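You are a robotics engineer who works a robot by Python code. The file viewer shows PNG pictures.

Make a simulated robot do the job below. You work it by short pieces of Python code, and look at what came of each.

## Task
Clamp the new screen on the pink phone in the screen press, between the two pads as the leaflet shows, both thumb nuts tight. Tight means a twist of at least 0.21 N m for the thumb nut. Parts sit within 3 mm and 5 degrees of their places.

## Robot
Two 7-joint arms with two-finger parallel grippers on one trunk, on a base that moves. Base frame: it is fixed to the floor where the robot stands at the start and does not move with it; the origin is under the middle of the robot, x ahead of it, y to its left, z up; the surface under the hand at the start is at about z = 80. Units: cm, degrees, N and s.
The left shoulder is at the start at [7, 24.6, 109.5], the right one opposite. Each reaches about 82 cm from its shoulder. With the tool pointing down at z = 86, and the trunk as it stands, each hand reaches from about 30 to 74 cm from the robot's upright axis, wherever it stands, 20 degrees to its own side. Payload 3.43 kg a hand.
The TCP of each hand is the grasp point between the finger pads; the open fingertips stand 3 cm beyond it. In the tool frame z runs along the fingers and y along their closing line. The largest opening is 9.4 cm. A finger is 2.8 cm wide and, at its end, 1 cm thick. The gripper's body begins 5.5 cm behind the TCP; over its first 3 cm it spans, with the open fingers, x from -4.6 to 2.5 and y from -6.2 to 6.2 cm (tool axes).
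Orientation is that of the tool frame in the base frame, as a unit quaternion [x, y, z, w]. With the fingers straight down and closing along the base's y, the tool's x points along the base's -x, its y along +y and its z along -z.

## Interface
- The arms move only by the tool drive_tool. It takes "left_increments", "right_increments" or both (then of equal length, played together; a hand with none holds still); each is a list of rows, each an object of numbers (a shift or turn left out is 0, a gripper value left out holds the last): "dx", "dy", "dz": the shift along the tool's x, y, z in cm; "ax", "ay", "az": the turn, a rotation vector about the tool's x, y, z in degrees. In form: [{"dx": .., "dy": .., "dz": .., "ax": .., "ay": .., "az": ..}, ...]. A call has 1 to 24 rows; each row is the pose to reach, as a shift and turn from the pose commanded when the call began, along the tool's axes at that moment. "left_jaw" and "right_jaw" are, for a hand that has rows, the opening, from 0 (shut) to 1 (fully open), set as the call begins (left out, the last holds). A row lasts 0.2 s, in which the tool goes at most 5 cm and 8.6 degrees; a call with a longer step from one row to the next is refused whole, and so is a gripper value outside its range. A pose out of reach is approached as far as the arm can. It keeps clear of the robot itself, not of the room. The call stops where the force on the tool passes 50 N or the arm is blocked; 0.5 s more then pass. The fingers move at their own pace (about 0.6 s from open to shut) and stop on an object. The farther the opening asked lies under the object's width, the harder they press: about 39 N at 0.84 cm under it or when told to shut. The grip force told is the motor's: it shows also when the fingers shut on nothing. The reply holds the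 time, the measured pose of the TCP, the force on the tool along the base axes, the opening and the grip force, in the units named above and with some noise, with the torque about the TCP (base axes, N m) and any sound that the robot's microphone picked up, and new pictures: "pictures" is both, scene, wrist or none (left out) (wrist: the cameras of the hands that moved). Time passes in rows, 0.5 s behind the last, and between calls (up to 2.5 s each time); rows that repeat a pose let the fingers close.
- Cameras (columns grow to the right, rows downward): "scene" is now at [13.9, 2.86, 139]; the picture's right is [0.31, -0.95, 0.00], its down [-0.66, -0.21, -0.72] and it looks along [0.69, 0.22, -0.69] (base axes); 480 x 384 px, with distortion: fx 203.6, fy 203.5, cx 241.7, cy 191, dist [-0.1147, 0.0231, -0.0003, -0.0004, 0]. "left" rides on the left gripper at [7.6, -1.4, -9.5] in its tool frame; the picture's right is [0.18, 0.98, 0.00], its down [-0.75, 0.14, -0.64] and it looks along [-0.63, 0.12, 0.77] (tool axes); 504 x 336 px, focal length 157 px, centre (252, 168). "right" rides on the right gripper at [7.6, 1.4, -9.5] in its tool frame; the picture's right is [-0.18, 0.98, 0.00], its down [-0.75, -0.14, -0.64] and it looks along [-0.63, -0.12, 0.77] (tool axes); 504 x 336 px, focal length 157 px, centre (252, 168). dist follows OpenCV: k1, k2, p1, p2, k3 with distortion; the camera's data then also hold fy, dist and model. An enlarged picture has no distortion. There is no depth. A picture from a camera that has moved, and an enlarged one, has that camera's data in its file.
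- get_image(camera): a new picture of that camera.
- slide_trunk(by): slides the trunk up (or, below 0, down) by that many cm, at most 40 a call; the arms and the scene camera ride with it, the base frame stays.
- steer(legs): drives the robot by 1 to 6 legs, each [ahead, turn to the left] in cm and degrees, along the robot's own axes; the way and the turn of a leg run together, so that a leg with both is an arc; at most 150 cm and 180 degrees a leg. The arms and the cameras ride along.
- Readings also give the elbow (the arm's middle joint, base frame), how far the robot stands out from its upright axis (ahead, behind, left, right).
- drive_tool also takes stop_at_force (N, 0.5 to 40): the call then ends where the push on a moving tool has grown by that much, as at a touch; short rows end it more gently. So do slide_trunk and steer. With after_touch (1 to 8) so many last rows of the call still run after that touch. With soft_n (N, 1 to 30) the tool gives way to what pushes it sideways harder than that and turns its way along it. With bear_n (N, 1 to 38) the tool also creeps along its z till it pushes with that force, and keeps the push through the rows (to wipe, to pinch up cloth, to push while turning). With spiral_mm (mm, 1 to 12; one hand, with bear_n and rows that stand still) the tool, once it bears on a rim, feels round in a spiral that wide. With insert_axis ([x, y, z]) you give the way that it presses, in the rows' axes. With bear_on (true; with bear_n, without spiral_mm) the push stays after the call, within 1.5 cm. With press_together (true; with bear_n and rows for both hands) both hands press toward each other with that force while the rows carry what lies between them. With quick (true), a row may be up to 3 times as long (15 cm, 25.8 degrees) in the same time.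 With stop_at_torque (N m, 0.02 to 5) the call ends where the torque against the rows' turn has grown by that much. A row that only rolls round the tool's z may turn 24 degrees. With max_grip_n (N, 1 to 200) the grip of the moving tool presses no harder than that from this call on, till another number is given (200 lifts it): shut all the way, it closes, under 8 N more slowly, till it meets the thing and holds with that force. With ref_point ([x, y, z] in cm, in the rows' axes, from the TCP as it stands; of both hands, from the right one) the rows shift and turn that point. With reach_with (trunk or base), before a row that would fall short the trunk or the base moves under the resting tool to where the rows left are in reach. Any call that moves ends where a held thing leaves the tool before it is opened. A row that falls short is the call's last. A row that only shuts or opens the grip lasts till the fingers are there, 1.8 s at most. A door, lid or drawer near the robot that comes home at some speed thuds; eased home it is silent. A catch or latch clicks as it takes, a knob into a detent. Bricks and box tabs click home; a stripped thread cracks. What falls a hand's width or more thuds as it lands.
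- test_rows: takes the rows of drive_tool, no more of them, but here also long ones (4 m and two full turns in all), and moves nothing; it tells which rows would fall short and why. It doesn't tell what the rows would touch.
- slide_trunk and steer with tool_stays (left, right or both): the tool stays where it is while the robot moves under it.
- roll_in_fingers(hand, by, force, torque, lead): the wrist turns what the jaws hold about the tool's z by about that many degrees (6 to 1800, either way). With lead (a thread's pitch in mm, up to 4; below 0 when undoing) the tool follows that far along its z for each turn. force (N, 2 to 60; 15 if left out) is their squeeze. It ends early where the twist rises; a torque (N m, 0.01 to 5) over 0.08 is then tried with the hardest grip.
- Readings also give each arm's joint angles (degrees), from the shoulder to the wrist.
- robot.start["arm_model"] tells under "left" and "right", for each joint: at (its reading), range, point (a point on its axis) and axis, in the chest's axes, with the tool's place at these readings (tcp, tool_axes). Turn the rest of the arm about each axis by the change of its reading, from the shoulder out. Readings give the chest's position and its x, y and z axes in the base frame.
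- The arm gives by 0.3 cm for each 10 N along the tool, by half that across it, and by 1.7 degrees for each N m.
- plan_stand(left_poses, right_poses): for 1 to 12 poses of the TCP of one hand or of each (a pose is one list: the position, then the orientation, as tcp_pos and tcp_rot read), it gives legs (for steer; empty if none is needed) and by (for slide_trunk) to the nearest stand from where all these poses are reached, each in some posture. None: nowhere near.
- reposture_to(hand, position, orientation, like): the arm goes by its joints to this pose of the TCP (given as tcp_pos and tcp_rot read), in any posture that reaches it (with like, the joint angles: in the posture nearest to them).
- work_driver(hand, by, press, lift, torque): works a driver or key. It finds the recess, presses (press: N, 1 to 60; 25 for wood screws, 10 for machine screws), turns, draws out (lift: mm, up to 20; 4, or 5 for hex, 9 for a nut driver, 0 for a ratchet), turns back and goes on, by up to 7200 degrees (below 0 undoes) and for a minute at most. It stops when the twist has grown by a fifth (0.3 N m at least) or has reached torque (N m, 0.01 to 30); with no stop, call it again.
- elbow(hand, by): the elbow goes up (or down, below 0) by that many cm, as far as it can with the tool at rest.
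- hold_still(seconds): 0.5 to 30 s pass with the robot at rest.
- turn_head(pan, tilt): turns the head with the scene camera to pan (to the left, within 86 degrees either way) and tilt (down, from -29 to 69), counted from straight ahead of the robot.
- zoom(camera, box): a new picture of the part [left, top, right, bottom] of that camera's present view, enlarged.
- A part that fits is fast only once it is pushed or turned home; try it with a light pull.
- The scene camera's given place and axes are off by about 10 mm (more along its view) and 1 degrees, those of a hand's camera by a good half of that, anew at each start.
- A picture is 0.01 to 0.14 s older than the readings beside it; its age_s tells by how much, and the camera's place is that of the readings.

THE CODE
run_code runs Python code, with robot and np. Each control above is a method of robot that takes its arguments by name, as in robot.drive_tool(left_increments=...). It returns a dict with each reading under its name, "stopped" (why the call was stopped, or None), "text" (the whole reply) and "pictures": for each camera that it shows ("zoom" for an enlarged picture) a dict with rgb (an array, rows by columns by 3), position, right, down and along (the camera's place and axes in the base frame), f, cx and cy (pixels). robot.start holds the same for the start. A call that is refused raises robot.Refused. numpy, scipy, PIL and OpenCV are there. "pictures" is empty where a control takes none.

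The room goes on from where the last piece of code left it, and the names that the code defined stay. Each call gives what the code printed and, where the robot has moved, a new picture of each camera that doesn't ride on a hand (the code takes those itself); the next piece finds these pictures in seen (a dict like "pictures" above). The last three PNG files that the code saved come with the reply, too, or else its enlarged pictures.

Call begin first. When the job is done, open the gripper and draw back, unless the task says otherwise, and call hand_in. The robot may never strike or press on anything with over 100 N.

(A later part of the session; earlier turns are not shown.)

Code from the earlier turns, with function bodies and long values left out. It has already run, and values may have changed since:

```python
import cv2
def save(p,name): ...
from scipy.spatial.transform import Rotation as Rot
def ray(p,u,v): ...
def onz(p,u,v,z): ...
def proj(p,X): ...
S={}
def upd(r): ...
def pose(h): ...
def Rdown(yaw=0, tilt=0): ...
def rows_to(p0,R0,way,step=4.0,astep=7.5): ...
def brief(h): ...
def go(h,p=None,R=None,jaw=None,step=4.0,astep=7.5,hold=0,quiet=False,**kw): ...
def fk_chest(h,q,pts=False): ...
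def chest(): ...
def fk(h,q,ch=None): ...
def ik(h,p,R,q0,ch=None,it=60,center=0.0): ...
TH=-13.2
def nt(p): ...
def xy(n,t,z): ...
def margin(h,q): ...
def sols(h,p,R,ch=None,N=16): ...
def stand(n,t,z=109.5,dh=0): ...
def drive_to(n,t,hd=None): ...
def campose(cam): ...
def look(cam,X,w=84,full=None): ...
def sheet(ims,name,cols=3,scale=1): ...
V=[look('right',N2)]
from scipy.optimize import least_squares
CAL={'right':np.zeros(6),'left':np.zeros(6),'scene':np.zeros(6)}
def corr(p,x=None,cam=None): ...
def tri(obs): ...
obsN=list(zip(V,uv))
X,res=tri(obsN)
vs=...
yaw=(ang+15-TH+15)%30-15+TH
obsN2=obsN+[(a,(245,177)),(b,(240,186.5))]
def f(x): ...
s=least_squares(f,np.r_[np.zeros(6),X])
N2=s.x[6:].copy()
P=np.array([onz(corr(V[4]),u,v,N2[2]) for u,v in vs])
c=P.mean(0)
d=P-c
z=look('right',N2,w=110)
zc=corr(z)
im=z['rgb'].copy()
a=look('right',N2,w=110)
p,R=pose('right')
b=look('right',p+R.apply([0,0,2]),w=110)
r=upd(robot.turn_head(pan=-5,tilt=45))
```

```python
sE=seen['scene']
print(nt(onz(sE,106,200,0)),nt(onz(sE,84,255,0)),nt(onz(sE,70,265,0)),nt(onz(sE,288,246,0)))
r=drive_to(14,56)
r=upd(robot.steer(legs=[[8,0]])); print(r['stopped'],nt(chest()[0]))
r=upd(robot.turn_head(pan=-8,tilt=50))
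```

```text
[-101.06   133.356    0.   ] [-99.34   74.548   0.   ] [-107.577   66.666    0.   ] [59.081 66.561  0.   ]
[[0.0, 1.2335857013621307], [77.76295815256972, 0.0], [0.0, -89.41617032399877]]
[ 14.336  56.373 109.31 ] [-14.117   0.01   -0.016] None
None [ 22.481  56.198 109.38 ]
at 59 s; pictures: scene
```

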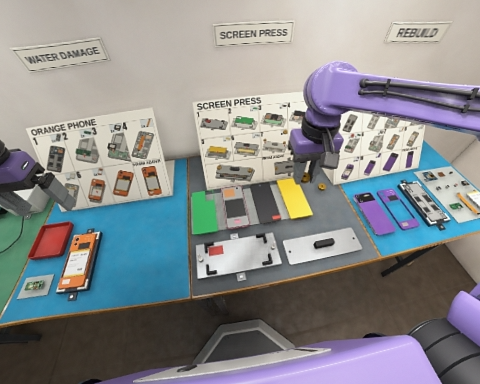

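```python
sF=dict(seen['scene']); sF['cam']='scene'
def zoomc(cam,box):
    z=dict(robot.zoom(camera=cam,box=[float(b) for b in box])['pictures']['zoom']); z['cam']=cam
    if cam!='scene': z['tcp']=pose(cam)
    return z
za=zoomc('scene',[185,160,375,312]); zb=zoomc('scene',[190,215,290,295]); zc=zoomc('scene',[185,170,275,242])
sheet([za],'a.png',1,2); sheet([zb],'b.png',1,2); sheet([zc],'c.png',1,2)
for nme,(u,v,z) in dict(nut=(321.5,186,81.2),plate=(323,245,81),press=(238,256,81.5),green=(205,212,82),yellow=(294,198,82),spot=(335,212,80)).items(): print(nme,nt(onz(sF,u,v,z)))
```

```text
nut [80.514 17.362 81.2  ]
plate [57.841 26.317 81.   ]
press [58.523 52.356 81.5  ]
green [74.959 61.007 82.   ]
yellow [76.068 29.996 82.   ]
spot [69.222 16.616 80.   ]
at 59 s; pictures: a.png, b.png, c.png
```

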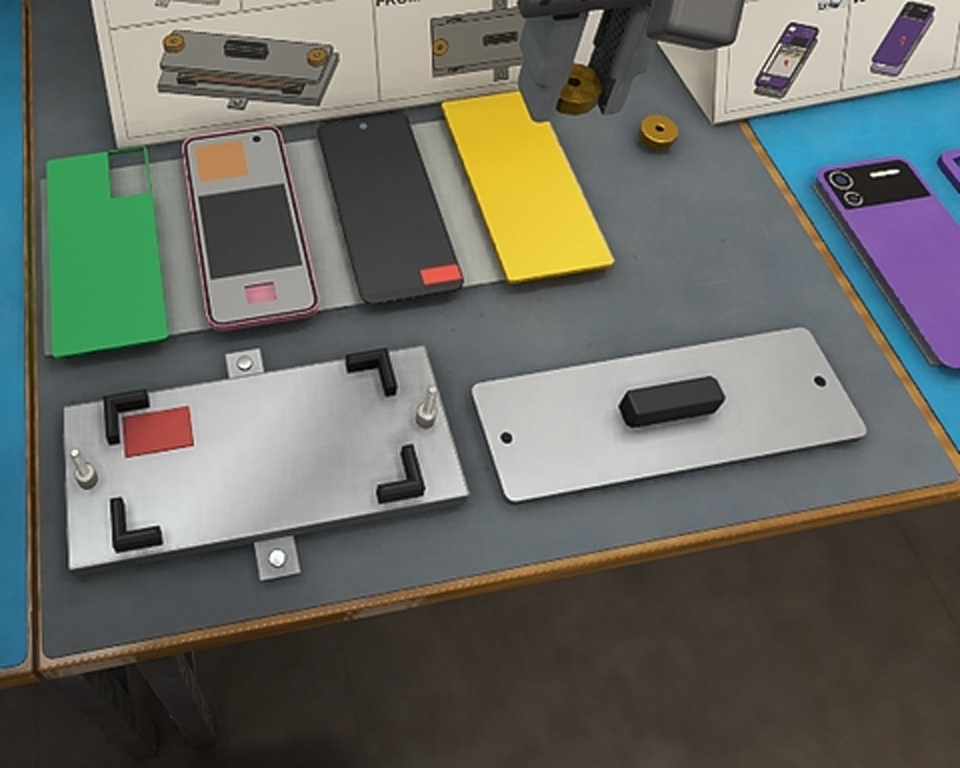

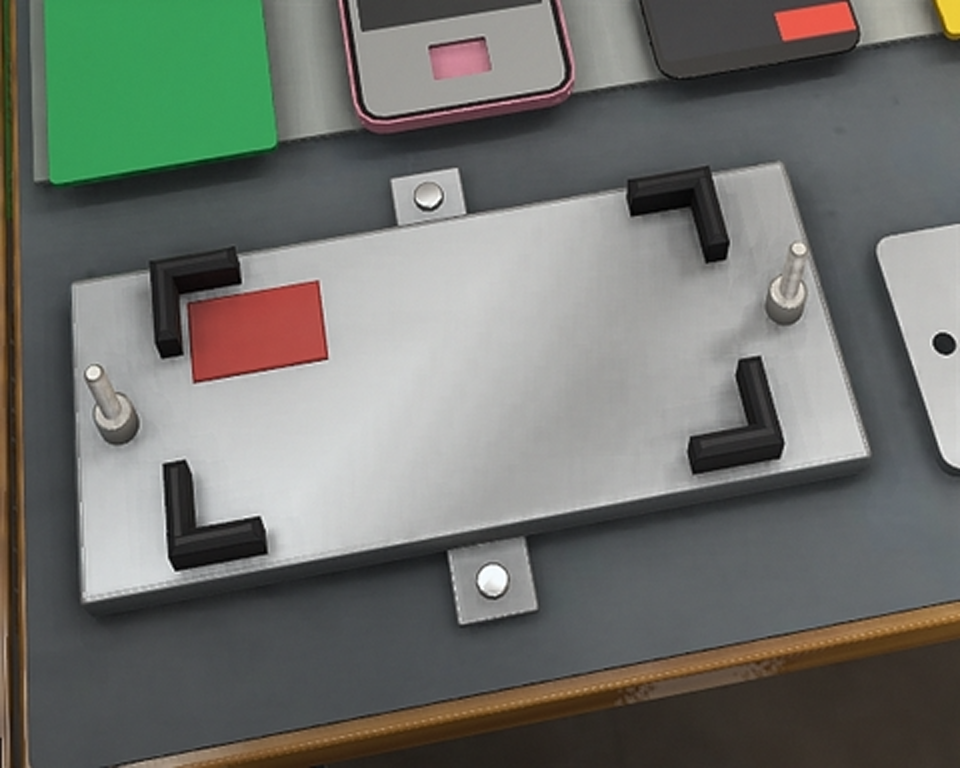

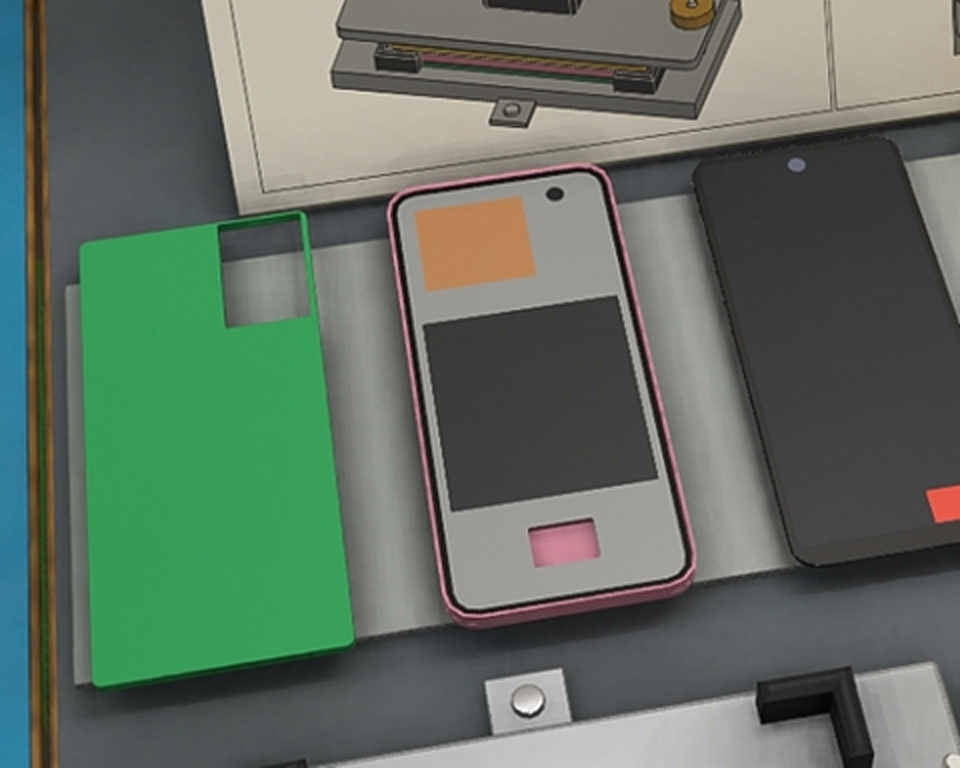

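```python
go('right',xy(70.5,17,95),Rdown(TH))
go('right',xy(70.5,17,85),Rdown(TH),hold=2)
p,R=pose('right'); a=look('right',p+R.apply([0,0,2]),w=250)
r=go('right',xy(70.5,17,82.7),Rdown(TH),step=0.12,stop_at_force=3)
b=look('right',p+R.apply([0,0,2]),w=250); sheet([a,b],'a.png',2)
```

```text
right p [72.4   0.33 95.05] ypr [-13.212   0.026   0.228] F [0.1, -0.3, 0.2] T [0.01, 0.01, -0.01] w 2.54 g 18.4 stop None
right p [72.55  0.42 84.92] ypr [-13.212  -0.228   0.026] F [-1.1, -0.3, -0.5] T [-0.03, -0.02, 0.01] w 2.54 g 18.3 stop None
right p [72.6   0.41 83.14] ypr [-13.326  -0.114   0.013] F [-0.2, 0.5, -0.1] T [-0.03, 0.01, 0.03] w 2.54 g 18.1 stop stopped in row 18 (right hand): the force on the tool changed by as much as was asked; the commanded pose now lies on the row's line, as far along as the tool got
at 66 s; pictures: scene, a.png
```

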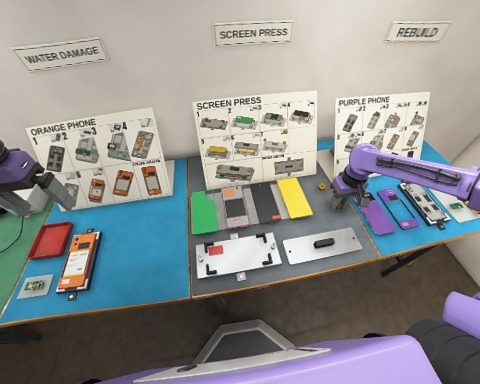

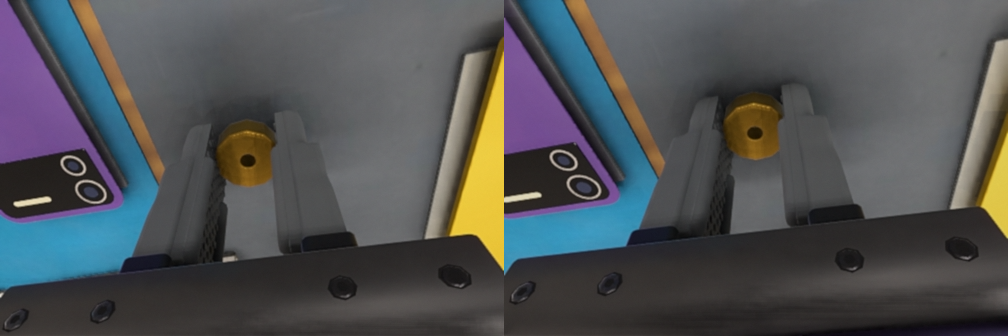

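```python
go('right',jaw=0.5,hold=3)
go('right',xy(69,18,92),Rdown(TH),hold=1)
w2=dict(campose('right')); w2['cam']='right'
go('right',xy(62,36,92),Rdown(TH),jaw=1,hold=2)
w3=dict(campose('right')); w3['cam']='right'
H1=onz(za,253,219,80.5);H2=onz(za,410,191,80.5); print(nt(H1),nt(H2))
a=look('right',H1);b=look('right',H2)
sheet([w2,w3,a,b],'a.png',2)
```

```text
right p [72.6   0.4  83.12] ypr [-13.326  -0.114   0.013] F [0.2, 0.7, -0.8] T [-0.01, 0.01, 0.04] w 4.78 g 0.0 stop None
right p [71.38  1.76 91.96] ypr [-13.213   0.315  -0.267] F [-0.5, -0.5, -0.2] T [-0.01, 0.01, 0.04] w 4.78 g 0.0 stop None
right p [68.48 21.03 92.17] ypr [-13.212   0.215  -0.14 ] F [-0.2, 0.3, -0.7] T [0.0, 0.02, -0.01] w 9.4 g 0.1 stop None
[57.74  36.878 80.5  ] [58.258 15.293 80.5  ]
at 70 s; pictures: scene, a.png
```

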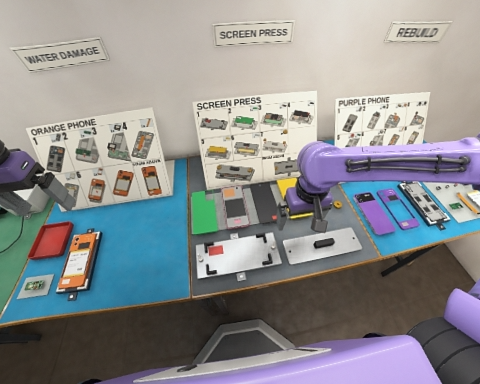

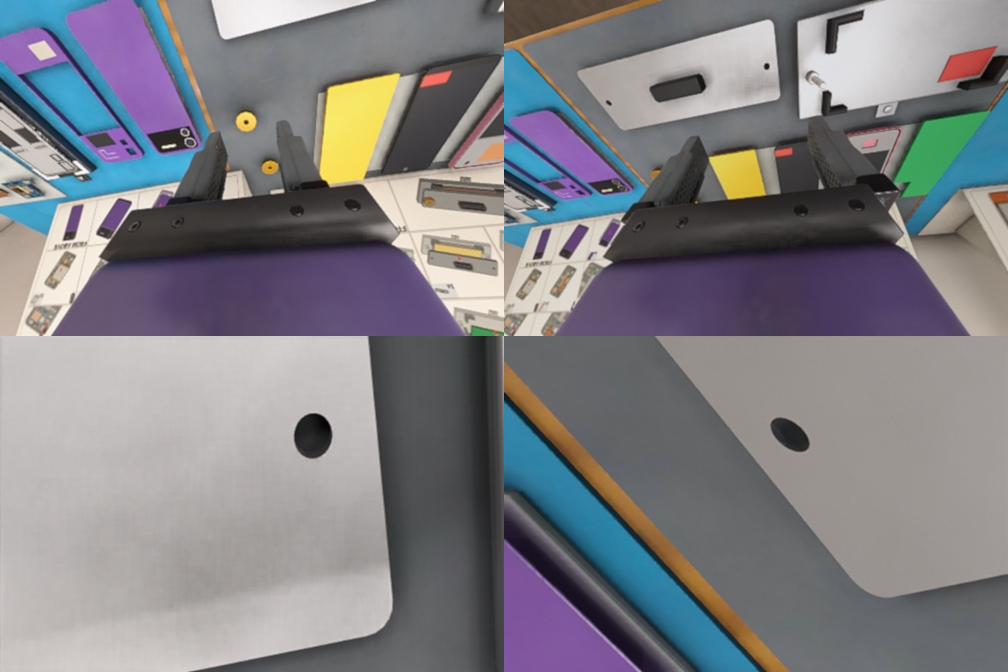

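```python
from scipy import ndimage as ndi
def blob(z,X,rad=0.35,maxd=110):
    g=cv2.GaussianBlur(z['rgb'].astype(np.float32).mean(2),(0,0),0.8); zc=corr(z); u,v=proj(zc,X)
    dep=(X-zc['position'])@zc['along']; rp=rad*z['f']/dep
    best=None
    for thr in (60,80,100):
        lab,n=ndi.label(g<thr)
        for i in range(1,n+1):
            m=ndi.binary_fill_holes(lab==i); A=m.sum()
            if not(0.35*np.pi*rp**2<A<3*np.pi*rp**2): continue
            cy,cx=ndi.center_of_mass(m); d=np.hypot(cx-u,cy-v)
            if d<maxd and not(m[0].any() or m[-1].any() or m[:,0].any() or m[:,-1].any()) and (best is None or d<best[0]): best=(d,m)
        if best: break
    if not best: return None
    m=best[1]; ring=ndi.binary_dilation(m,iterations=6)&~ndi.binary_dilation(m,iterations=4); inner=ndi.binary_erosion(m,iterations=2)
    if not inner.any(): return None
    hi=np.median(g[ring]); lo=np.percentile(g[inner],80)
    if np.std(g[ring])>20: return None
    w=np.clip((hi-g)/(hi-lo),0,1)*ndi.binary_dilation(m,iterations=3); w=np.where(w<0.15,0,w)
    cy,cx=ndi.center_of_mass(w); return np.array([cx+0.5,cy+0.5])
H1=onz(corr(a),312.5,100,80.4);H2=onz(corr(b),286,98,80.4); print(nt(H1),nt(H2))
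OB=[]
def obs_holes(h):
    full=dict(campose(h)); full['cam']=h
    for k,Hh in enumerate((H1,H2)):
        u,v=proj(corr(full),Hh)
        if not(12<u<492 and 8<v<328) or (Hh-full['position'])@full['along']<3: continue
        z=look(h,Hh,full=corr(full)); c=blob(z,Hh)
        if c is not None: OB.append((z,k,c))
obs_holes('right')
def Rt(yaw,tilt=0,roll=0): return Rot.from_euler('z',TH+yaw,degrees=True)*Rot.from_euler('y',-tilt,degrees=True)*Rot.from_euler('x',roll,degrees=True)*Rot.from_quat([0,1,0,0])
for n,t,z,yw,ti,ro in [(58,28,91,0,0,0),(58,26,98,0,25,0),(62,27,92,0,-25,0),(58,30,92,0,0,25),(58,22,92,0,0,-25),(58,22,92,-45,0,0),(58,34,91,45,0,0),(58,38,91,90,0,0),(60,38,95,90,20,0),(59,30,95,90,-20,0),(58,37,89,0,0,0)]:
    r=go('right',xy(n,t,z),Rt(yw,ti,ro),hold=3,quiet=True); obs_holes('right'); print(len(OB),r['stopped'],'reach' in r['text'],S['right_joint angles'])
ims=[]
for z,k,c in OB:
    im=z['rgb'].copy(); cv2.drawMarker(im,(int(c[0]),int(c[1])),(255,0,0),0,10,1); ims.append(cv2.resize(im,(252,168)))
sheet(ims,'a.png',6)
```

```text
[57.276 38.118 80.4  ] [57.607 17.19  80.4  ]
4 None False [148.9, 75.4, 30.6, 136.1, -53.7, -95.5, 81.0]
6 None True [156.8, 94.1, 34.2, 143.8, -60.3, -108.6, 85.4]
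8 None False [133.5, 53.4, 37.0, 109.1, -21.0, -107.2, 70.4]
10 None False [142.1, 91.4, 38.8, 132.3, -44.4, -89.8, 65.1]
11 None False [142.4, 70.7, 35.1, 136.3, -55.7, -119.6, 97.6]
12 None False [151.9, 91.9, 31.9, 132.6, -50.3, -115.7, 124.3]
13 None False [133.8, 63.4, 46.6, 135.7, -52.5, -89.6, 44.1]
14 None False [124.4, 56.6, 56.6, 134.5, -53.0, -89.4, 6.6]
15 None False [123.5, 70.1, 61.6, 131.2, -45.0, -81.1, -12.3]
17 None False [135.2, 56.1, 50.3, 132.3, -43.0, -114.0, 12.8]
19 None False [135.6, 52.6, 41.4, 135.3, -55.7, -77.2, 89.4]
at 92 s; pictures: scene, a.png
```

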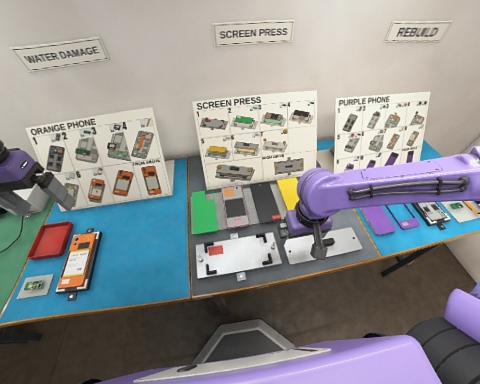

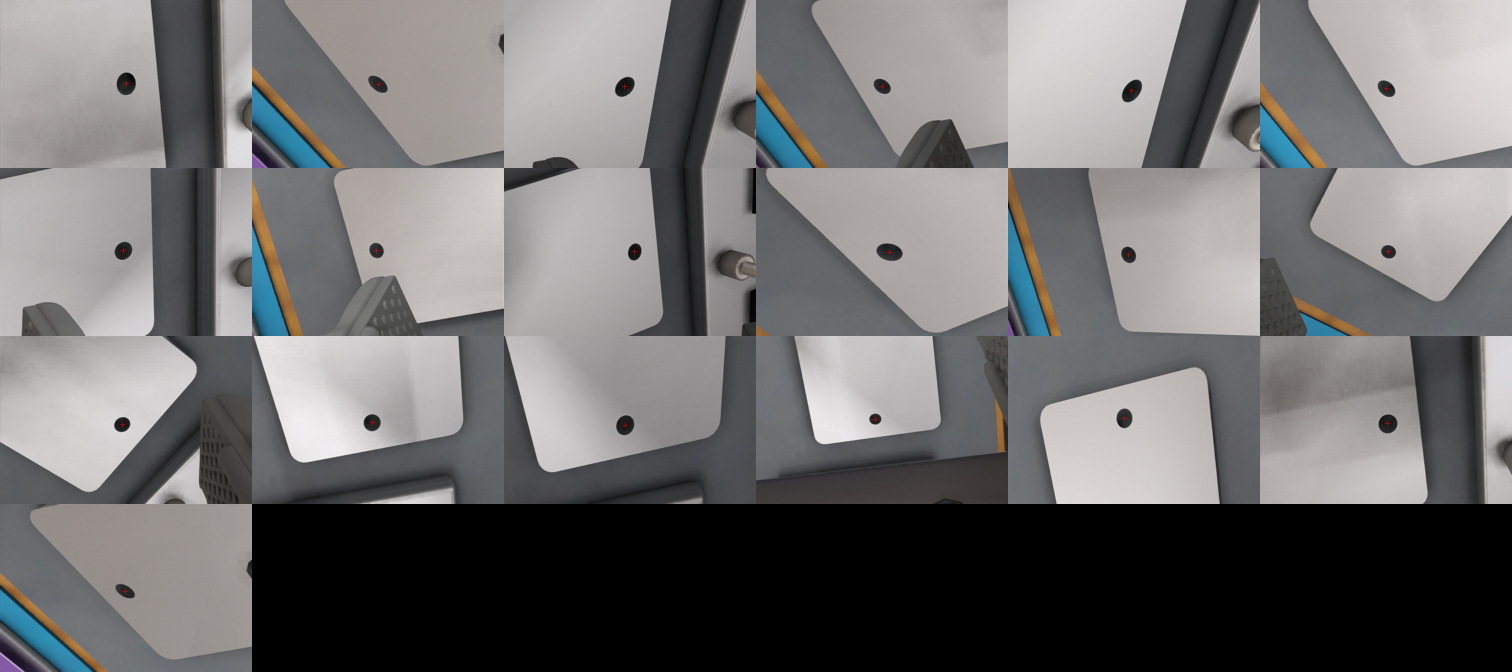

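```python
def f(x):
    Hs=[x[6:9],x[9:12]]
    return np.r_[np.concatenate([proj(corr(z,x[:6]),Hs[k])-c for z,k,c in OB if z['cam']=='right'])/1.5,x[:3]/0.6,x[3:6]/0.7]
s=least_squares(f,np.r_[CAL['right'],H1,H2],loss='soft_l1'); print(s.x); print((s.fun[:-6]*1.5).reshape(-1,2).T); print(np.sqrt(np.diag(np.linalg.inv(s.jac.T@s.jac))))
print(nt(s.x[6:9]),nt(s.x[9:12]),np.linalg.norm(s.x[6:9]-s.x[9:12]))
```

```text
[ 0.138  0.394  0.148 -0.319  0.338 -0.621 64.608 24.139 80.806 60.278  3.623 80.784]
[[ 0.58  -1.211  6.275  0.773 -0.664  2.981  1.228 -1.201 -4.369 -1.431  2.051 -2.189  0.719 -0.255 -1.607  0.375  1.255 -3.267  1.153]
 [ 4.25   1.921  0.714 -0.159  0.558 -0.458 -1.004  0.694 -0.408  1.225  3.619 -1.154 -3.663 -0.446  4.581 -1.668 -0.489 -4.265 -3.481]]
[0.073 0.089 0.053 0.2   0.152 0.138 0.027 0.027 0.07  0.036 0.042 0.071]
[57.389 38.254 80.806] [57.858 17.292 80.784] 20.96750084081189
at 92 s; pictures: none, as the robot has not moved
```

```python
CAL['right']=s.x[:6].copy(); H1=s.x[6:9].copy();H2=s.x[9:12].copy()
def projN(p,X):
    d=X-p['position']; z=d@p['along']; return np.stack([p['f']*(d@p['right'])/z+p['cx'],p.get('fy',p['f'])*(d@p['down'])/z+p['cy']],-1)
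def tiles(cam,n0,n1,t0,t1,z,w=126):
    full=dict(campose(cam)); full['cam']=cam; fc=corr(full); H,W=full['rgb'].shape[:2]; h=w*H/W
    G=np.array([proj(fc,xy(n,t,z)) for n in np.linspace(n0,n1,25) for t in np.linspace(t0,t1,25)])
    G=G[(G[:,0]>0)&(G[:,0]<W)&(G[:,1]>0)&(G[:,1]<H)]
    lo=G.min(0)-2;hi=G.max(0)+2; out=[]
    nx=int(np.ceil((hi[0]-lo[0])/(w-4))); ny=int(np.ceil((hi[1]-lo[1])/(h-4)))
    for i in range(nx):
        for j in range(ny):
            l=min(max(lo[0]+i*(w-4),0),W-w); t=min(max(lo[1]+j*(h-4),0),H-h)
            if ((G[:,0]>=l-3)&(G[:,0]<=l+w+3)&(G[:,1]>=t-3)&(G[:,1]<=t+h+3)).any(): out.append(zoomc(cam,[l,t,l+w,t+h]))
    return out
def ortho(T,n0,n1,t0,t1,z,k=40,grid=True):
    # picture: up = +n, left = +t
    ns=n1-(np.arange(int(round((n1-n0)*k)))+0.5)/k; ts=t1-(np.arange(int(round((t1-t0)*k)))+0.5)/k
    TT,NN=np.meshgrid(ts,ns); c,s_=np.cos(np.radians(TH)),np.sin(np.radians(TH))
    X=np.stack([NN*c-TT*s_,NN*s_+TT*c,np.full_like(NN,z)],-1); out=np.zeros(NN.shape+(3,),np.uint8); best=np.full(NN.shape,0.)
    for p in T:
        uv=(projN(corr(p),X)-0.5).astype(np.float32); H,W=p['rgb'].shape[:2]
        m=np.minimum(np.minimum(uv[...,0],W-1-uv[...,0]),np.minimum(uv[...,1],H-1-uv[...,1]))
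        im=cv2.remap(np.ascontiguousarray(p['rgb']),uv[...,0],uv[...,1],cv2.INTER_CUBIC); sel=m>best; out[sel]=im[sel]; best[sel]=m[sel]
    if grid:
        for n in range(int(np.ceil(n0)),int(n1)+1):
            y=int((n1-n)*k); cv2.line(out,(0,y),(10,y),(0,255,255),1); cv2.putText(out,str(n),(12,y+4),0,0.4,(0,255,255),1)
        for t in range(int(np.ceil(t0)),int(t1)+1):
            x=int((t1-t)*k); cv2.line(out,(x,0),(x,10),(0,255,255),1); cv2.putText(out,str(t),(x-8,22),0,0.4,(0,255,255),1)
    return out
go('right',xy(62,45,96),Rt(0),quiet=True)
go('right',xy(62,54,93),Rt(0,-12),hold=3)
TP1=tiles('right',50,66,39,67,81.5)
go('right',xy(56,48,93),Rt(0,0),hold=3)
TP2=tiles('right',50,66,39,67,81.5)
print(len(TP1),len(TP2))
save(ortho(TP1,50,66,39,67,81.5),'a.png'); save(ortho(TP2,50,66,39,67,81.5),'b.png')
```

```text
right p [72.74 38.36 93.15] ypr [-13.138  11.931   0.245] F [-0.1, 0.2, 0.3] T [0.02, -0.01, -0.04] w 9.4 g 0.2 stop None
right p [65.47 34.06 92.89] ypr [-13.098   0.153   0.329] F [0.1, -0.6, -0.2] T [0.01, -0.01, 0.01] w 9.4 g 0.1 stop None
7 7
at 96 s; pictures: scene, a.png, b.png
```

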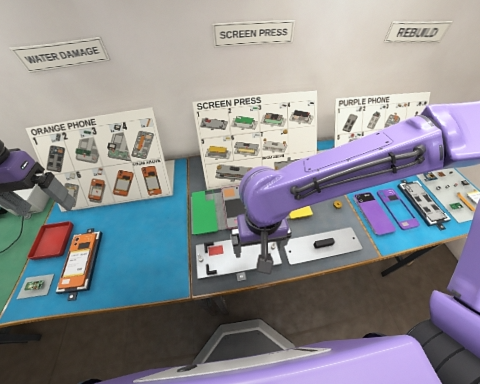

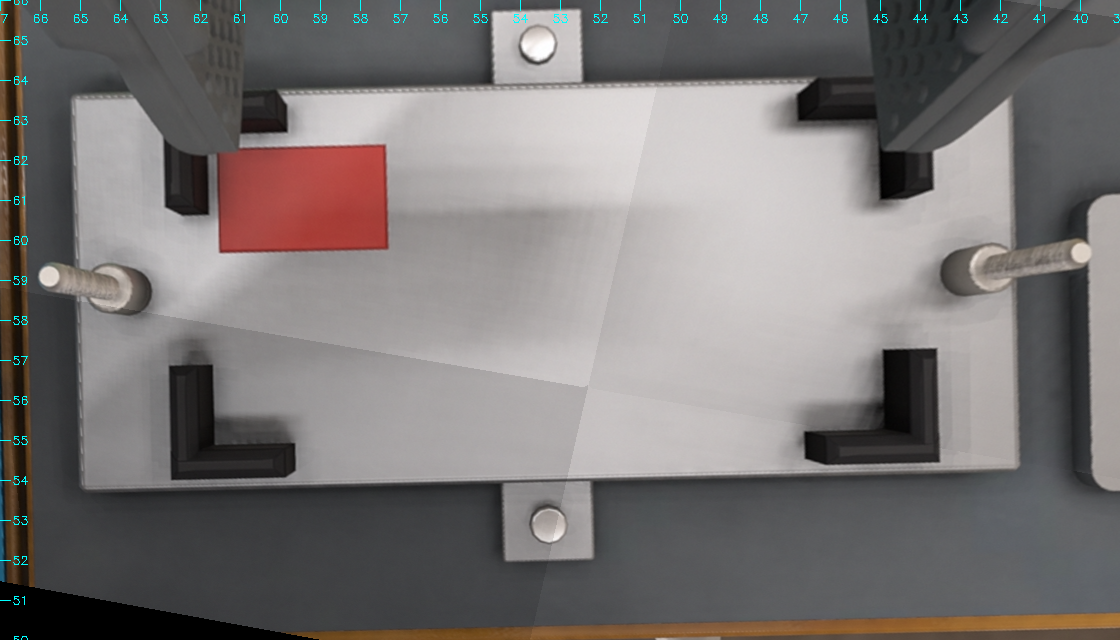

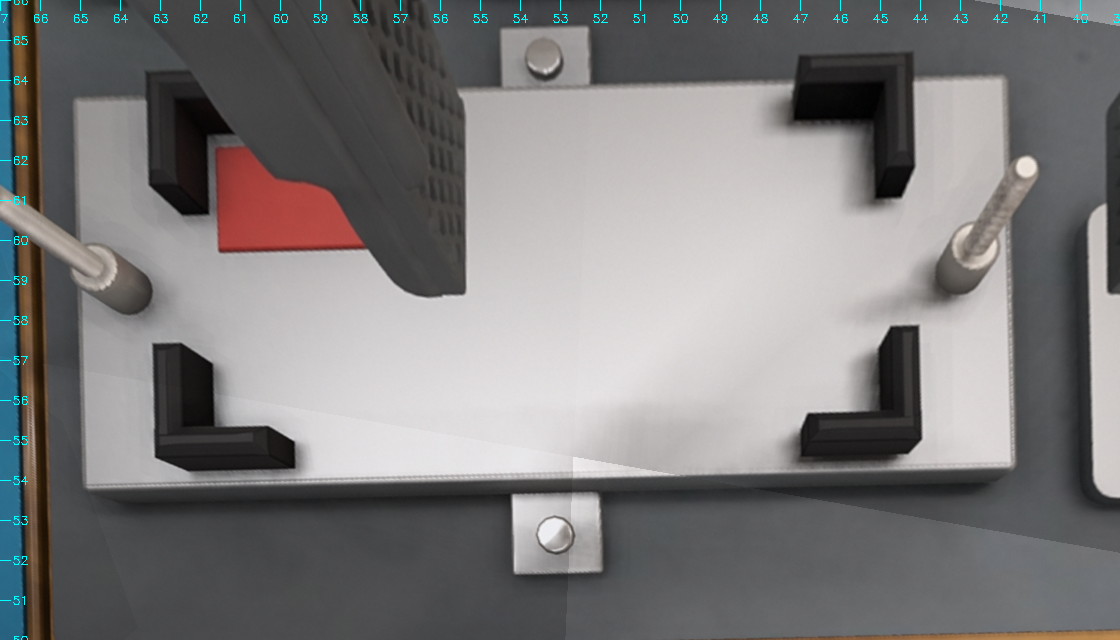

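```python
def oray(T,box,u,v,k=40):
    n0,n1,t0,t1,z=box; X=xy(n1-v/k,t1-u/k,z)
    best=max(T,key=lambda p:(lambda uv:min(uv[0],uv[1],p['rgb'].shape[1]-uv[0],p['rgb'].shape[0]-uv[1]))(projN(corr(p),X)))
    o=corr(best)['position']; d=X-o; return o,d/np.linalg.norm(d)
def otri(L,k=40):
    A=np.zeros((3,3));b=np.zeros(3);Rs=[oray(T,box,u,v,k) for T,box,(u,v) in L]
    for o,d in Rs: M=np.eye(3)-np.outer(d,d); A+=M;b+=M@o
    X=np.linalg.solve(A,b); return nt(X),round(max(np.linalg.norm(np.cross(X-o,d)) for o,d in Rs),3)
def oz(T,box,u,v,z,k=40):
    o,d=oray(T,box,u,v,k); return nt(o+d*(z-o[2])/d[2])
B=(50,66,39,67,81.5)
for nme,(a,b) in dict(NL=((82,490),(84,489)),NR=((1019,468),(1015,468)),FL=((72,96),(74,98)),red=((219,252),(218,251)),Rtip=((1080,253),(1026,167)),Rcol=((988,265),(975,245)),Lcol=((115,286),(95,266)),brNL=((171,478),(156,458)),brNR=((939,461),(921,441)),brNRend=((937,349),(919,326)),boltN=((548,524),(555,534)),boltF=((538,44),(544,54))).items():
    print(nme,*otri([(TP1,B,a),(TP2,B,b)]))
go('right',xy(60,60,93),Rt(0,0),hold=3)
TP3=tiles('right',50,66,39,67,81.5); save(ortho(TP3,50,66,39,67,81.5),'a.png')
go('right',xy(58,50,92),Rt(90,0),hold=3)
TP4=tiles('right',50,66,39,70,81.5); save(ortho(TP4,50,66,39,70,81.5),'b.png')
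```

```text
NL [53.765 64.932 81.49 ] 0.025
NR [54.296 41.63  81.606] 0.039
FL [63.643 65.256 81.362] 0.005
red [59.69  61.508 81.571] 0.002
Rtip [59.122 43.074 85.969] 0.034
Rcol [59.237 43.03  82.745] 0.01
Lcol [58.717 63.647 82.823] 0.039
brNL [54.216 62.314 82.743] 0.009
brNR [54.605 44.307 82.901] 0.05
brNRend [57.237 44.395 83.007] 0.035
boltN [52.774 53.238 80.804] 0.003
boltF [65.112 53.505 80.886] 0.006
right p [72.4  44.52 92.89] ypr [-13.212  -0.013  -0.114] F [0.8, -0.8, 0.3] T [0.05, -0.02, -0.01] w 9.4 g 0.1 stop None
right p [67.88 35.49 92.02] ypr [77.087  0.143 -0.179] F [-0.9, -0.1, 0.4] T [-0.01, 0.01, -0.02] w 9.4 g 0.1 stop None
at 101 s; pictures: scene, a.png, b.png
```

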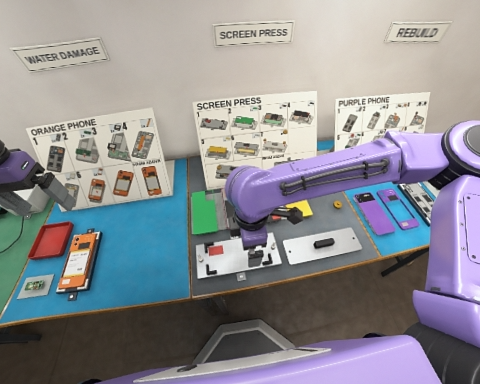

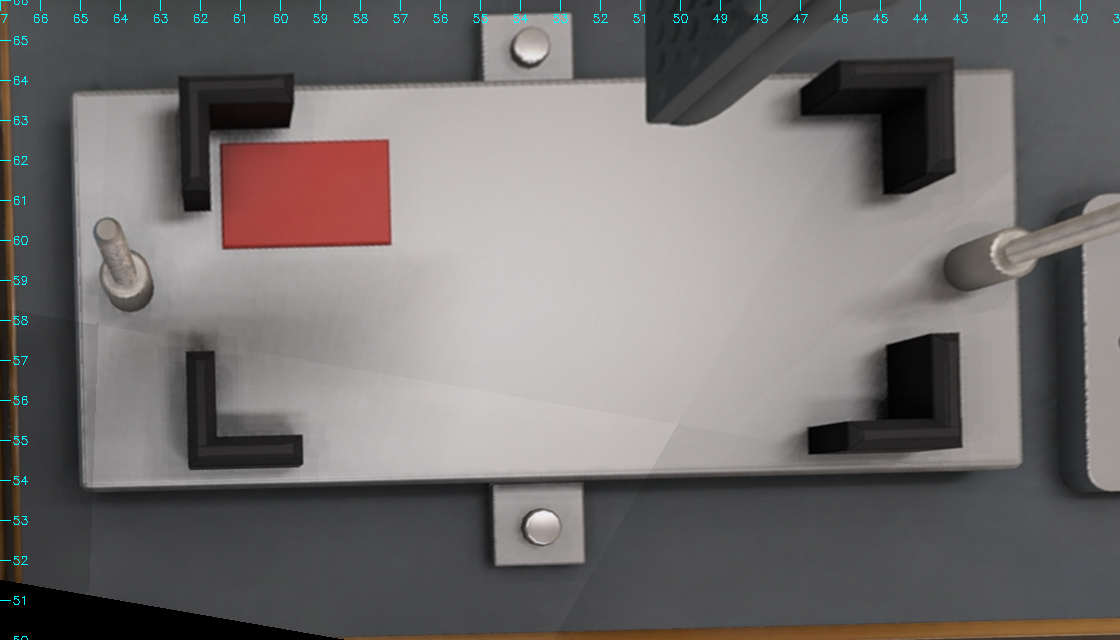

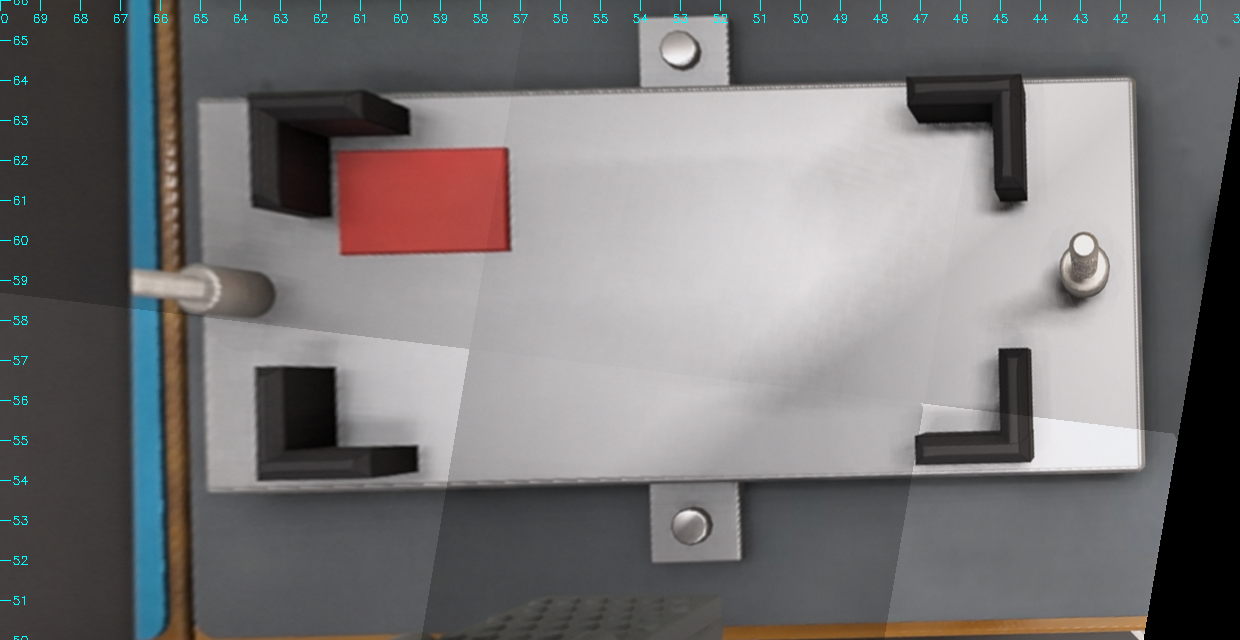

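```python
def opix(T,box,u,v,k=40):
    n0,n1,t0,t1,z=box; X=xy(n1-v/k,t1-u/k,z)
    best=max(T,key=lambda p:(lambda uv:min(uv[0],uv[1],p['rgb'].shape[1]-uv[0],p['rgb'].shape[0]-uv[1]))(projN(corr(p),X)))
    return best,projN(corr(best),X)
B4=(50,66,39,70,81.5)
F={'NL':[(82,490),(84,489),(81,490),(207,491)],'NR':[(1019,468),(1015,468),(1023,466),(1145,468)],'FL':[(72,96),(74,98),(72,92),(198,99)],'FR':[None,(1006,75),(1014,69),(1136,77)],
'red':[(219,252),(218,251),(223,248),(341,255)],'red2':[(386,145),None,(389,140),(508,148)],'Rtip':[(1080,253),(1026,167),None,(1084,244)],'Ltip':[(48,276),None,(108,230),None],
'Rcol':[(988,265),(975,245),(1014,252),(1084,266)],'Lcol':[(115,286),(95,266),(124,272),(198,288)],'boltN':[(548,524),(555,534),(542,527),(691,525)],'boltF':[(538,44),(544,54),(531,46),(680,49)]}
ALL=[(z,'H%d'%k,c) for z,k,c in OB]
for nme,L in F.items():
    for T,bx,uv in zip((TP1,TP2,TP3,TP4),(B,B,B,B4),L):
        if uv: p,c=opix(T,bx,*uv); ALL.append((p,nme,c))
names=sorted(set(a[1] for a in ALL))
X0=np.array([tri([(corr(p),c) for p,n,c in ALL if n==nm])[0] for nm in names])
def fb(x,usef):
    P=x[7:].reshape(-1,3); out=[]
    for p,n,c in ALL:
        q=corr(p,x[:6]); q['f']=p['f']*(1+x[6]*usef)
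        out.append((proj(q,P[names.index(n)])-c)*940/p['f']/2)
    return np.r_[np.concatenate(out),x[:3]/0.6,x[3:6]/0.7,x[6]/0.02]
for usef in(0,1):
    s=least_squares(fb,np.r_[CAL['right'],0,X0.ravel()],loss='soft_l1',args=(usef,)); print(s.x[:7],np.sqrt(np.mean(s.fun**2))*2)
    P=dict(zip(names,s.x[7:].reshape(-1,3)))
    for n in names: print('  ',n,nt(P[n]))
    print(np.linalg.norm(P['H0']-P['H1']),np.linalg.norm(P['Lcol']-P['Rcol']),np.linalg.norm(P['Ltip']-P['Rtip']))
    if usef==0: s0=s;P0=P
```

```text
[ 0.005  0.534  0.194 -0.139  0.382 -0.314  0.   ] 1.968601129432678
   FL [63.731 65.107 81.501]
   FR [64.167 41.642 81.479]
   H0 [57.467 38.195 80.921]
   H1 [57.863 17.237 80.796]
   Lcol [58.863 63.632 82.827]
   Ltip [58.77  63.585 86.14 ]
   NL [53.853 64.921 81.48 ]
   NR [54.33  41.454 81.515]
   Rcol [59.232 42.951 82.867]
   Rtip [59.202 42.932 85.921]
   boltF [65.192 53.391 80.854]
   boltN [52.842 53.163 80.864]
   red [59.763 61.36  81.735]
   red2 [62.411 57.226 81.696]
20.962638897101456 20.684826410946137 20.658207107552617
[ 0.021  0.516  0.407 -0.182  0.363 -0.304 -0.012] 1.9033716276024346
   FL [63.718 65.127 81.525]
   FR [64.113 41.668 81.558]
   H0 [57.462 38.2   80.928]
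   H1 [57.845 17.25  80.813]
   Lcol [58.861 63.642 82.836]
   Ltip [58.787 63.591 86.11 ]
   NL [53.864 64.914 81.497]
   NR [54.321 41.493 81.554]
   Rcol [59.21  42.974 82.905]
   Rtip [59.182 42.971 85.963]
   boltF [65.185 53.396 80.857]
   boltN [52.842 53.172 80.849]
   red [59.755 61.374 81.744]
   red2 [62.407 57.235 81.681]
20.953910475609995 20.670986685790737 20.624236395979224
at 101 s; pictures: none, as the robot has not moved
```

```python
CAL['right']=s0.x[:6].copy()
go('right',xy(59,53,87),Rt(90),jaw=0.3,hold=2)
go('right',xy(59,53,85.2),Rt(90),hold=2)
go('right',xy(59,53,84.0),Rt(90),step=0.06,stop_at_force=2.5)
r=upd(robot.hold_still(seconds=0.6)); brief('right')
go('right',xy(59,53,92),Rt(90),jaw=1,hold=1)
go('right',xy(60,28,92),Rt(0,-5),hold=3)
BP=(50,66,14,42,80.8)
TQ1=tiles('right',*BP); save(ortho(TQ1,*BP),'a.png')
go('right',xy(56,22,92),Rt(90,0),hold=3)
TQ2=tiles('right',*BP); save(ortho(TQ2,*BP),'b.png')
```

```text
right p [69.68 38.22 87.16] ypr [76.514  0.161 -0.019] F [0.1, -0.1, 0.0] T [-0.03, 0.02, 0.03] w 6.31 g 0.1 stop None
right p [69.5  38.   85.21] ypr [76.675  0.09   0.071] F [-0.3, 0.3, 0.1] T [0.02, -0.06, 0.0] w 2.81 g 0.2 stop None
right p [69.49 38.09 84.44] ypr [76.765  0.251  0.052] F [0.5, -0.6, 0.3] T [0.0, -0.01, 0.0] w 2.78 g 0.1 stop stopped in row 15 (right hand): the force on the tool changed by as much as was asked; the commanded pose now lies on the row's line, as far along as the tool got
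right p [69.49 38.09 84.44] ypr [76.765  0.251  0.052] F [-0.7, -0.1, 0.5] T [-0.02, -0.01, -0.01] w 2.78 g 0.0 stop None
right p [69.67 38.1  92.04] ypr [76.765 -0.232  0.108] F [0.0, 0.2, 0.9] T [-0.01, 0.01, 0.0] w 9.41 g 0.1 stop None
right p [64.61 13.54 91.9 ] ypr [-12.974   4.986   0.24 ] F [0.6, 1.0, -0.4] T [0.01, 0.0, 0.03] w 9.41 g 0.2 stop None
right p [59.78  8.63 92.12] ypr [76.765  0.269  0.213] F [0.3, -0.7, -1.2] T [-0.01, 0.01, 0.03] w 9.41 g 0.1 stop None
at 115 s; pictures: scene, a.png, b.png
```

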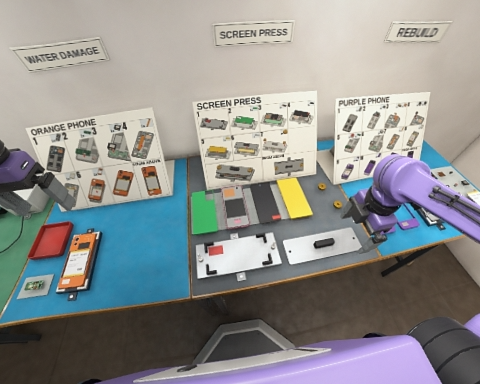

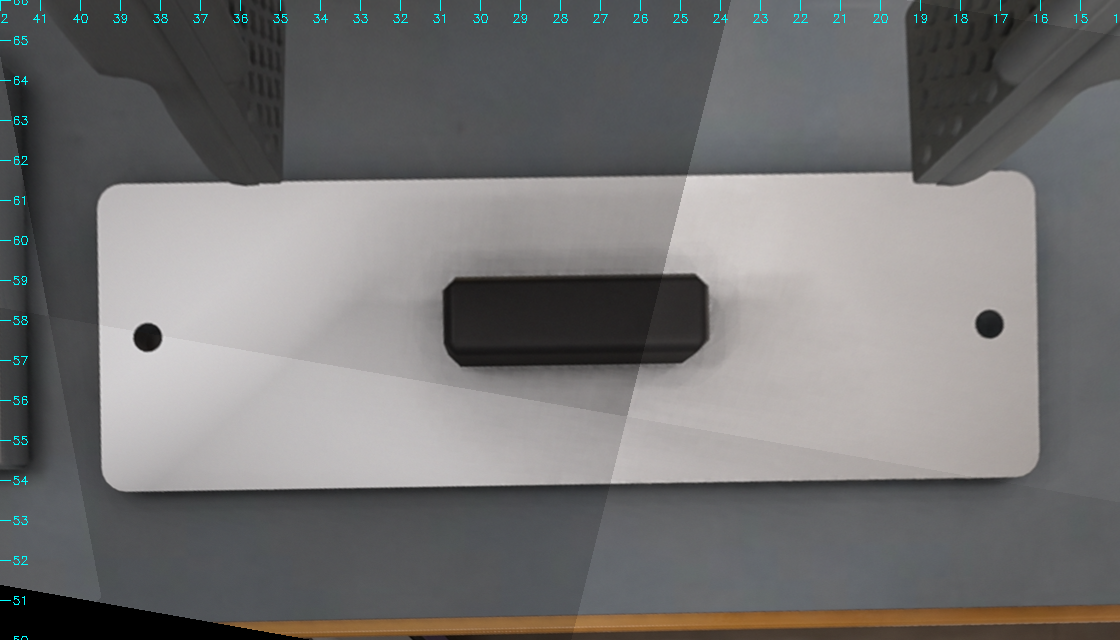

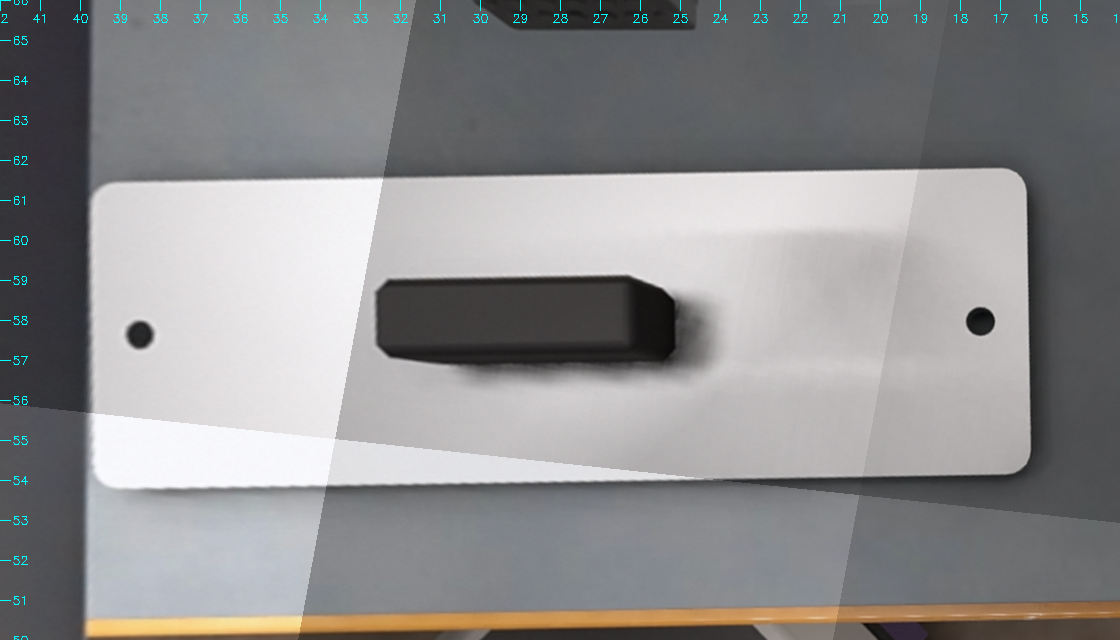

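```python
CAL['right']=(s0.x[:6]+np.array([0.138,0.394,0.148,-0.319,0.338,-0.621]))/2
go('right',xy(66,32,95),Rt(0),quiet=True)
go('right',xy(78,57,94),Rt(0,-8),hold=3)
BR=(66,88,44,68,82)
TR1=tiles('right',*BR); save(ortho(TR1,*BR),'a.png')
go('right',xy(66,55,92),Rt(0,15),jaw=1,hold=3)
TR2=tiles('right',*BR); save(ortho(TR2,*BR),'b.png')
save(campose('right'),'c.png')
```

```text
right p [88.58 37.63 94.14] ypr [-13.123   7.853   0.02 ] F [-0.1, 0.7, 0.1] T [0.03, 0.0, 0.0] w 9.41 g 0.0 stop None
right p [77.16 38.41 92.01] ypr [-13.149 -14.986   0.457] F [0.9, -1.0, 0.1] T [-0.02, -0.03, 0.0] w 9.41 g 0.1 stop None
at 121 s; pictures: scene, a.png, b.png, c.png
```

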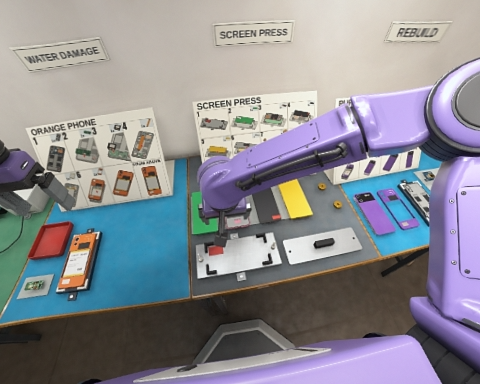

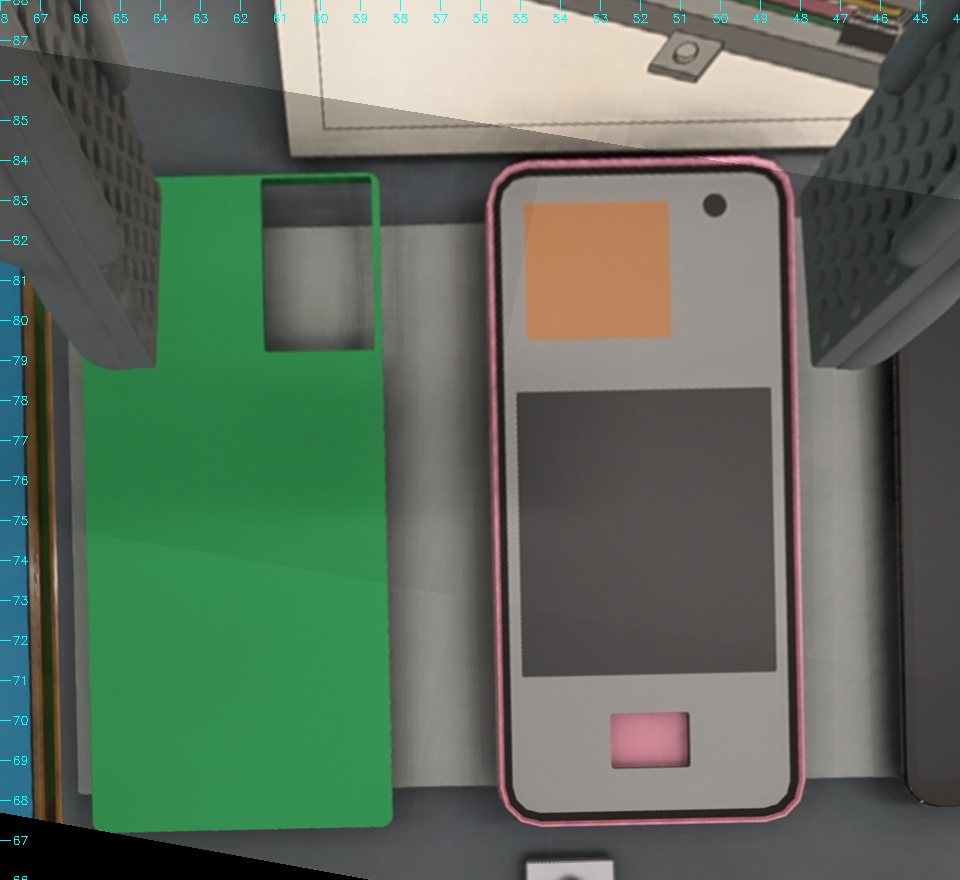

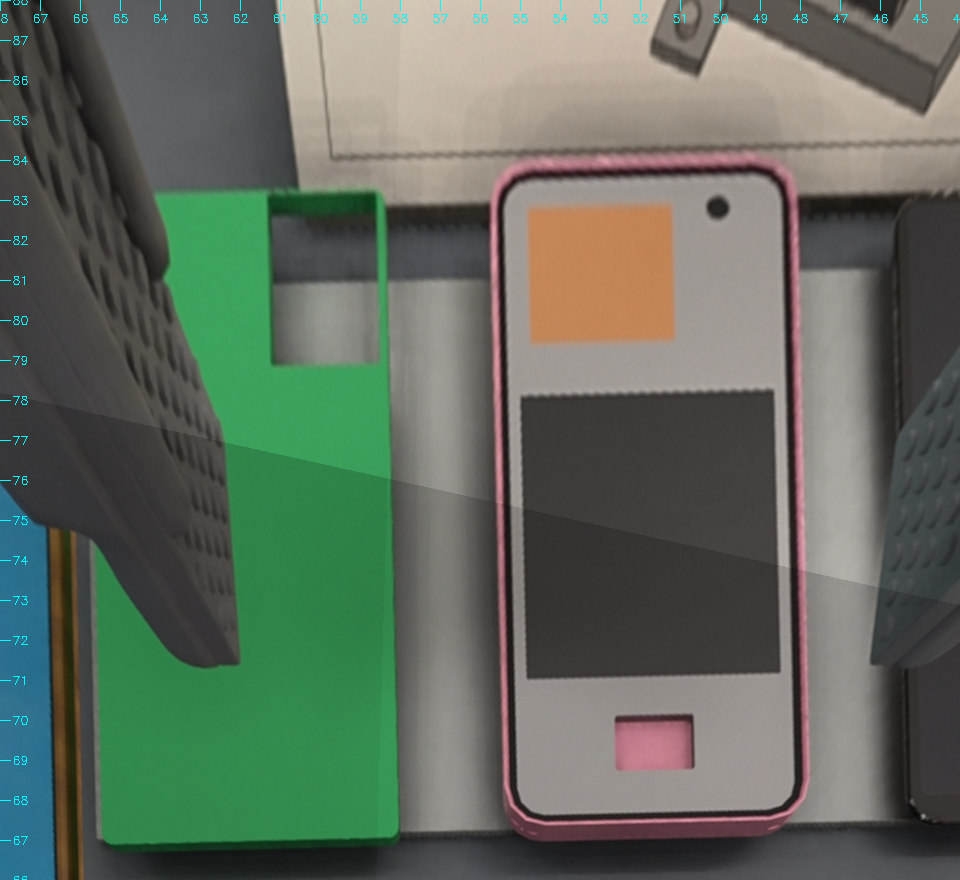

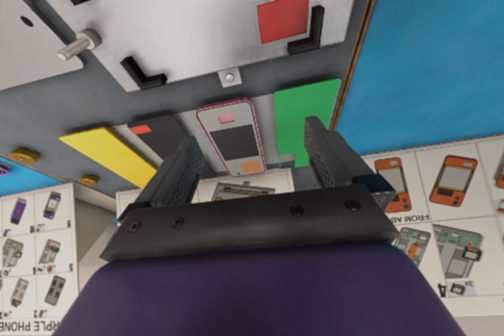

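```python
for nme,(a,b) in dict(gNL=((94,832),(104,843)),gNR=((393,826),(400,838)),gFR=((379,173),(384,190)),gwin=((265,351),(272,365)),gwin2=((374,350),(379,364)),dot=((714,205),(718,207)),batNL=((522,676),(527,678)),batNR=((776,671),(780,673)),batFL=((517,393),(521,396)),tray=((79,794),(98,838))).items():
    print(nme,*otri([(TR1,BR,a),(TR2,BR,b)]))
go('right',xy(77,36,94),Rt(0,-8),hold=3)
BS=(66,86,24,48,81.5)
TS1=tiles('right',*BS); save(ortho(TS1,*BS),'a.png')
go('right',xy(66,36,92),Rt(0,15),jaw=1,hold=3)
TS2=tiles('right',*BS); save(ortho(TS2,*BS),'b.png')
```

```text
gNL [67.145 65.689 81.616] 0.082
gNR [67.278 58.105 81.598] 0.067
gFR [83.908 58.49  81.56 ] 0.038
gwin [79.356 61.367 81.617] 0.059
gwin2 [79.379 58.614 81.616] 0.041
dot [82.922 50.071 81.919] 0.047
batNL [71.101 54.878 81.923] 0.06
batNR [71.221 48.518 81.926] 0.046
batFL [78.208 55.014 81.901] 0.047
tray [67.927 66.439 80.501] 0.089
right p [82.98 17.48 94.07] ypr [-13.36    7.838  -0.11 ] F [0.2, 0.2, -0.5] T [0.0, -0.02, 0.01] w 9.41 g 0.0 stop None
right p [72.54 19.87 91.98] ypr [-13.204 -15.036   0.005] F [0.9, 0.2, 0.9] T [-0.01, -0.02, 0.03] w 9.41 g 0.0 stop None
at 125 s; pictures: scene, a.png, b.png
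```

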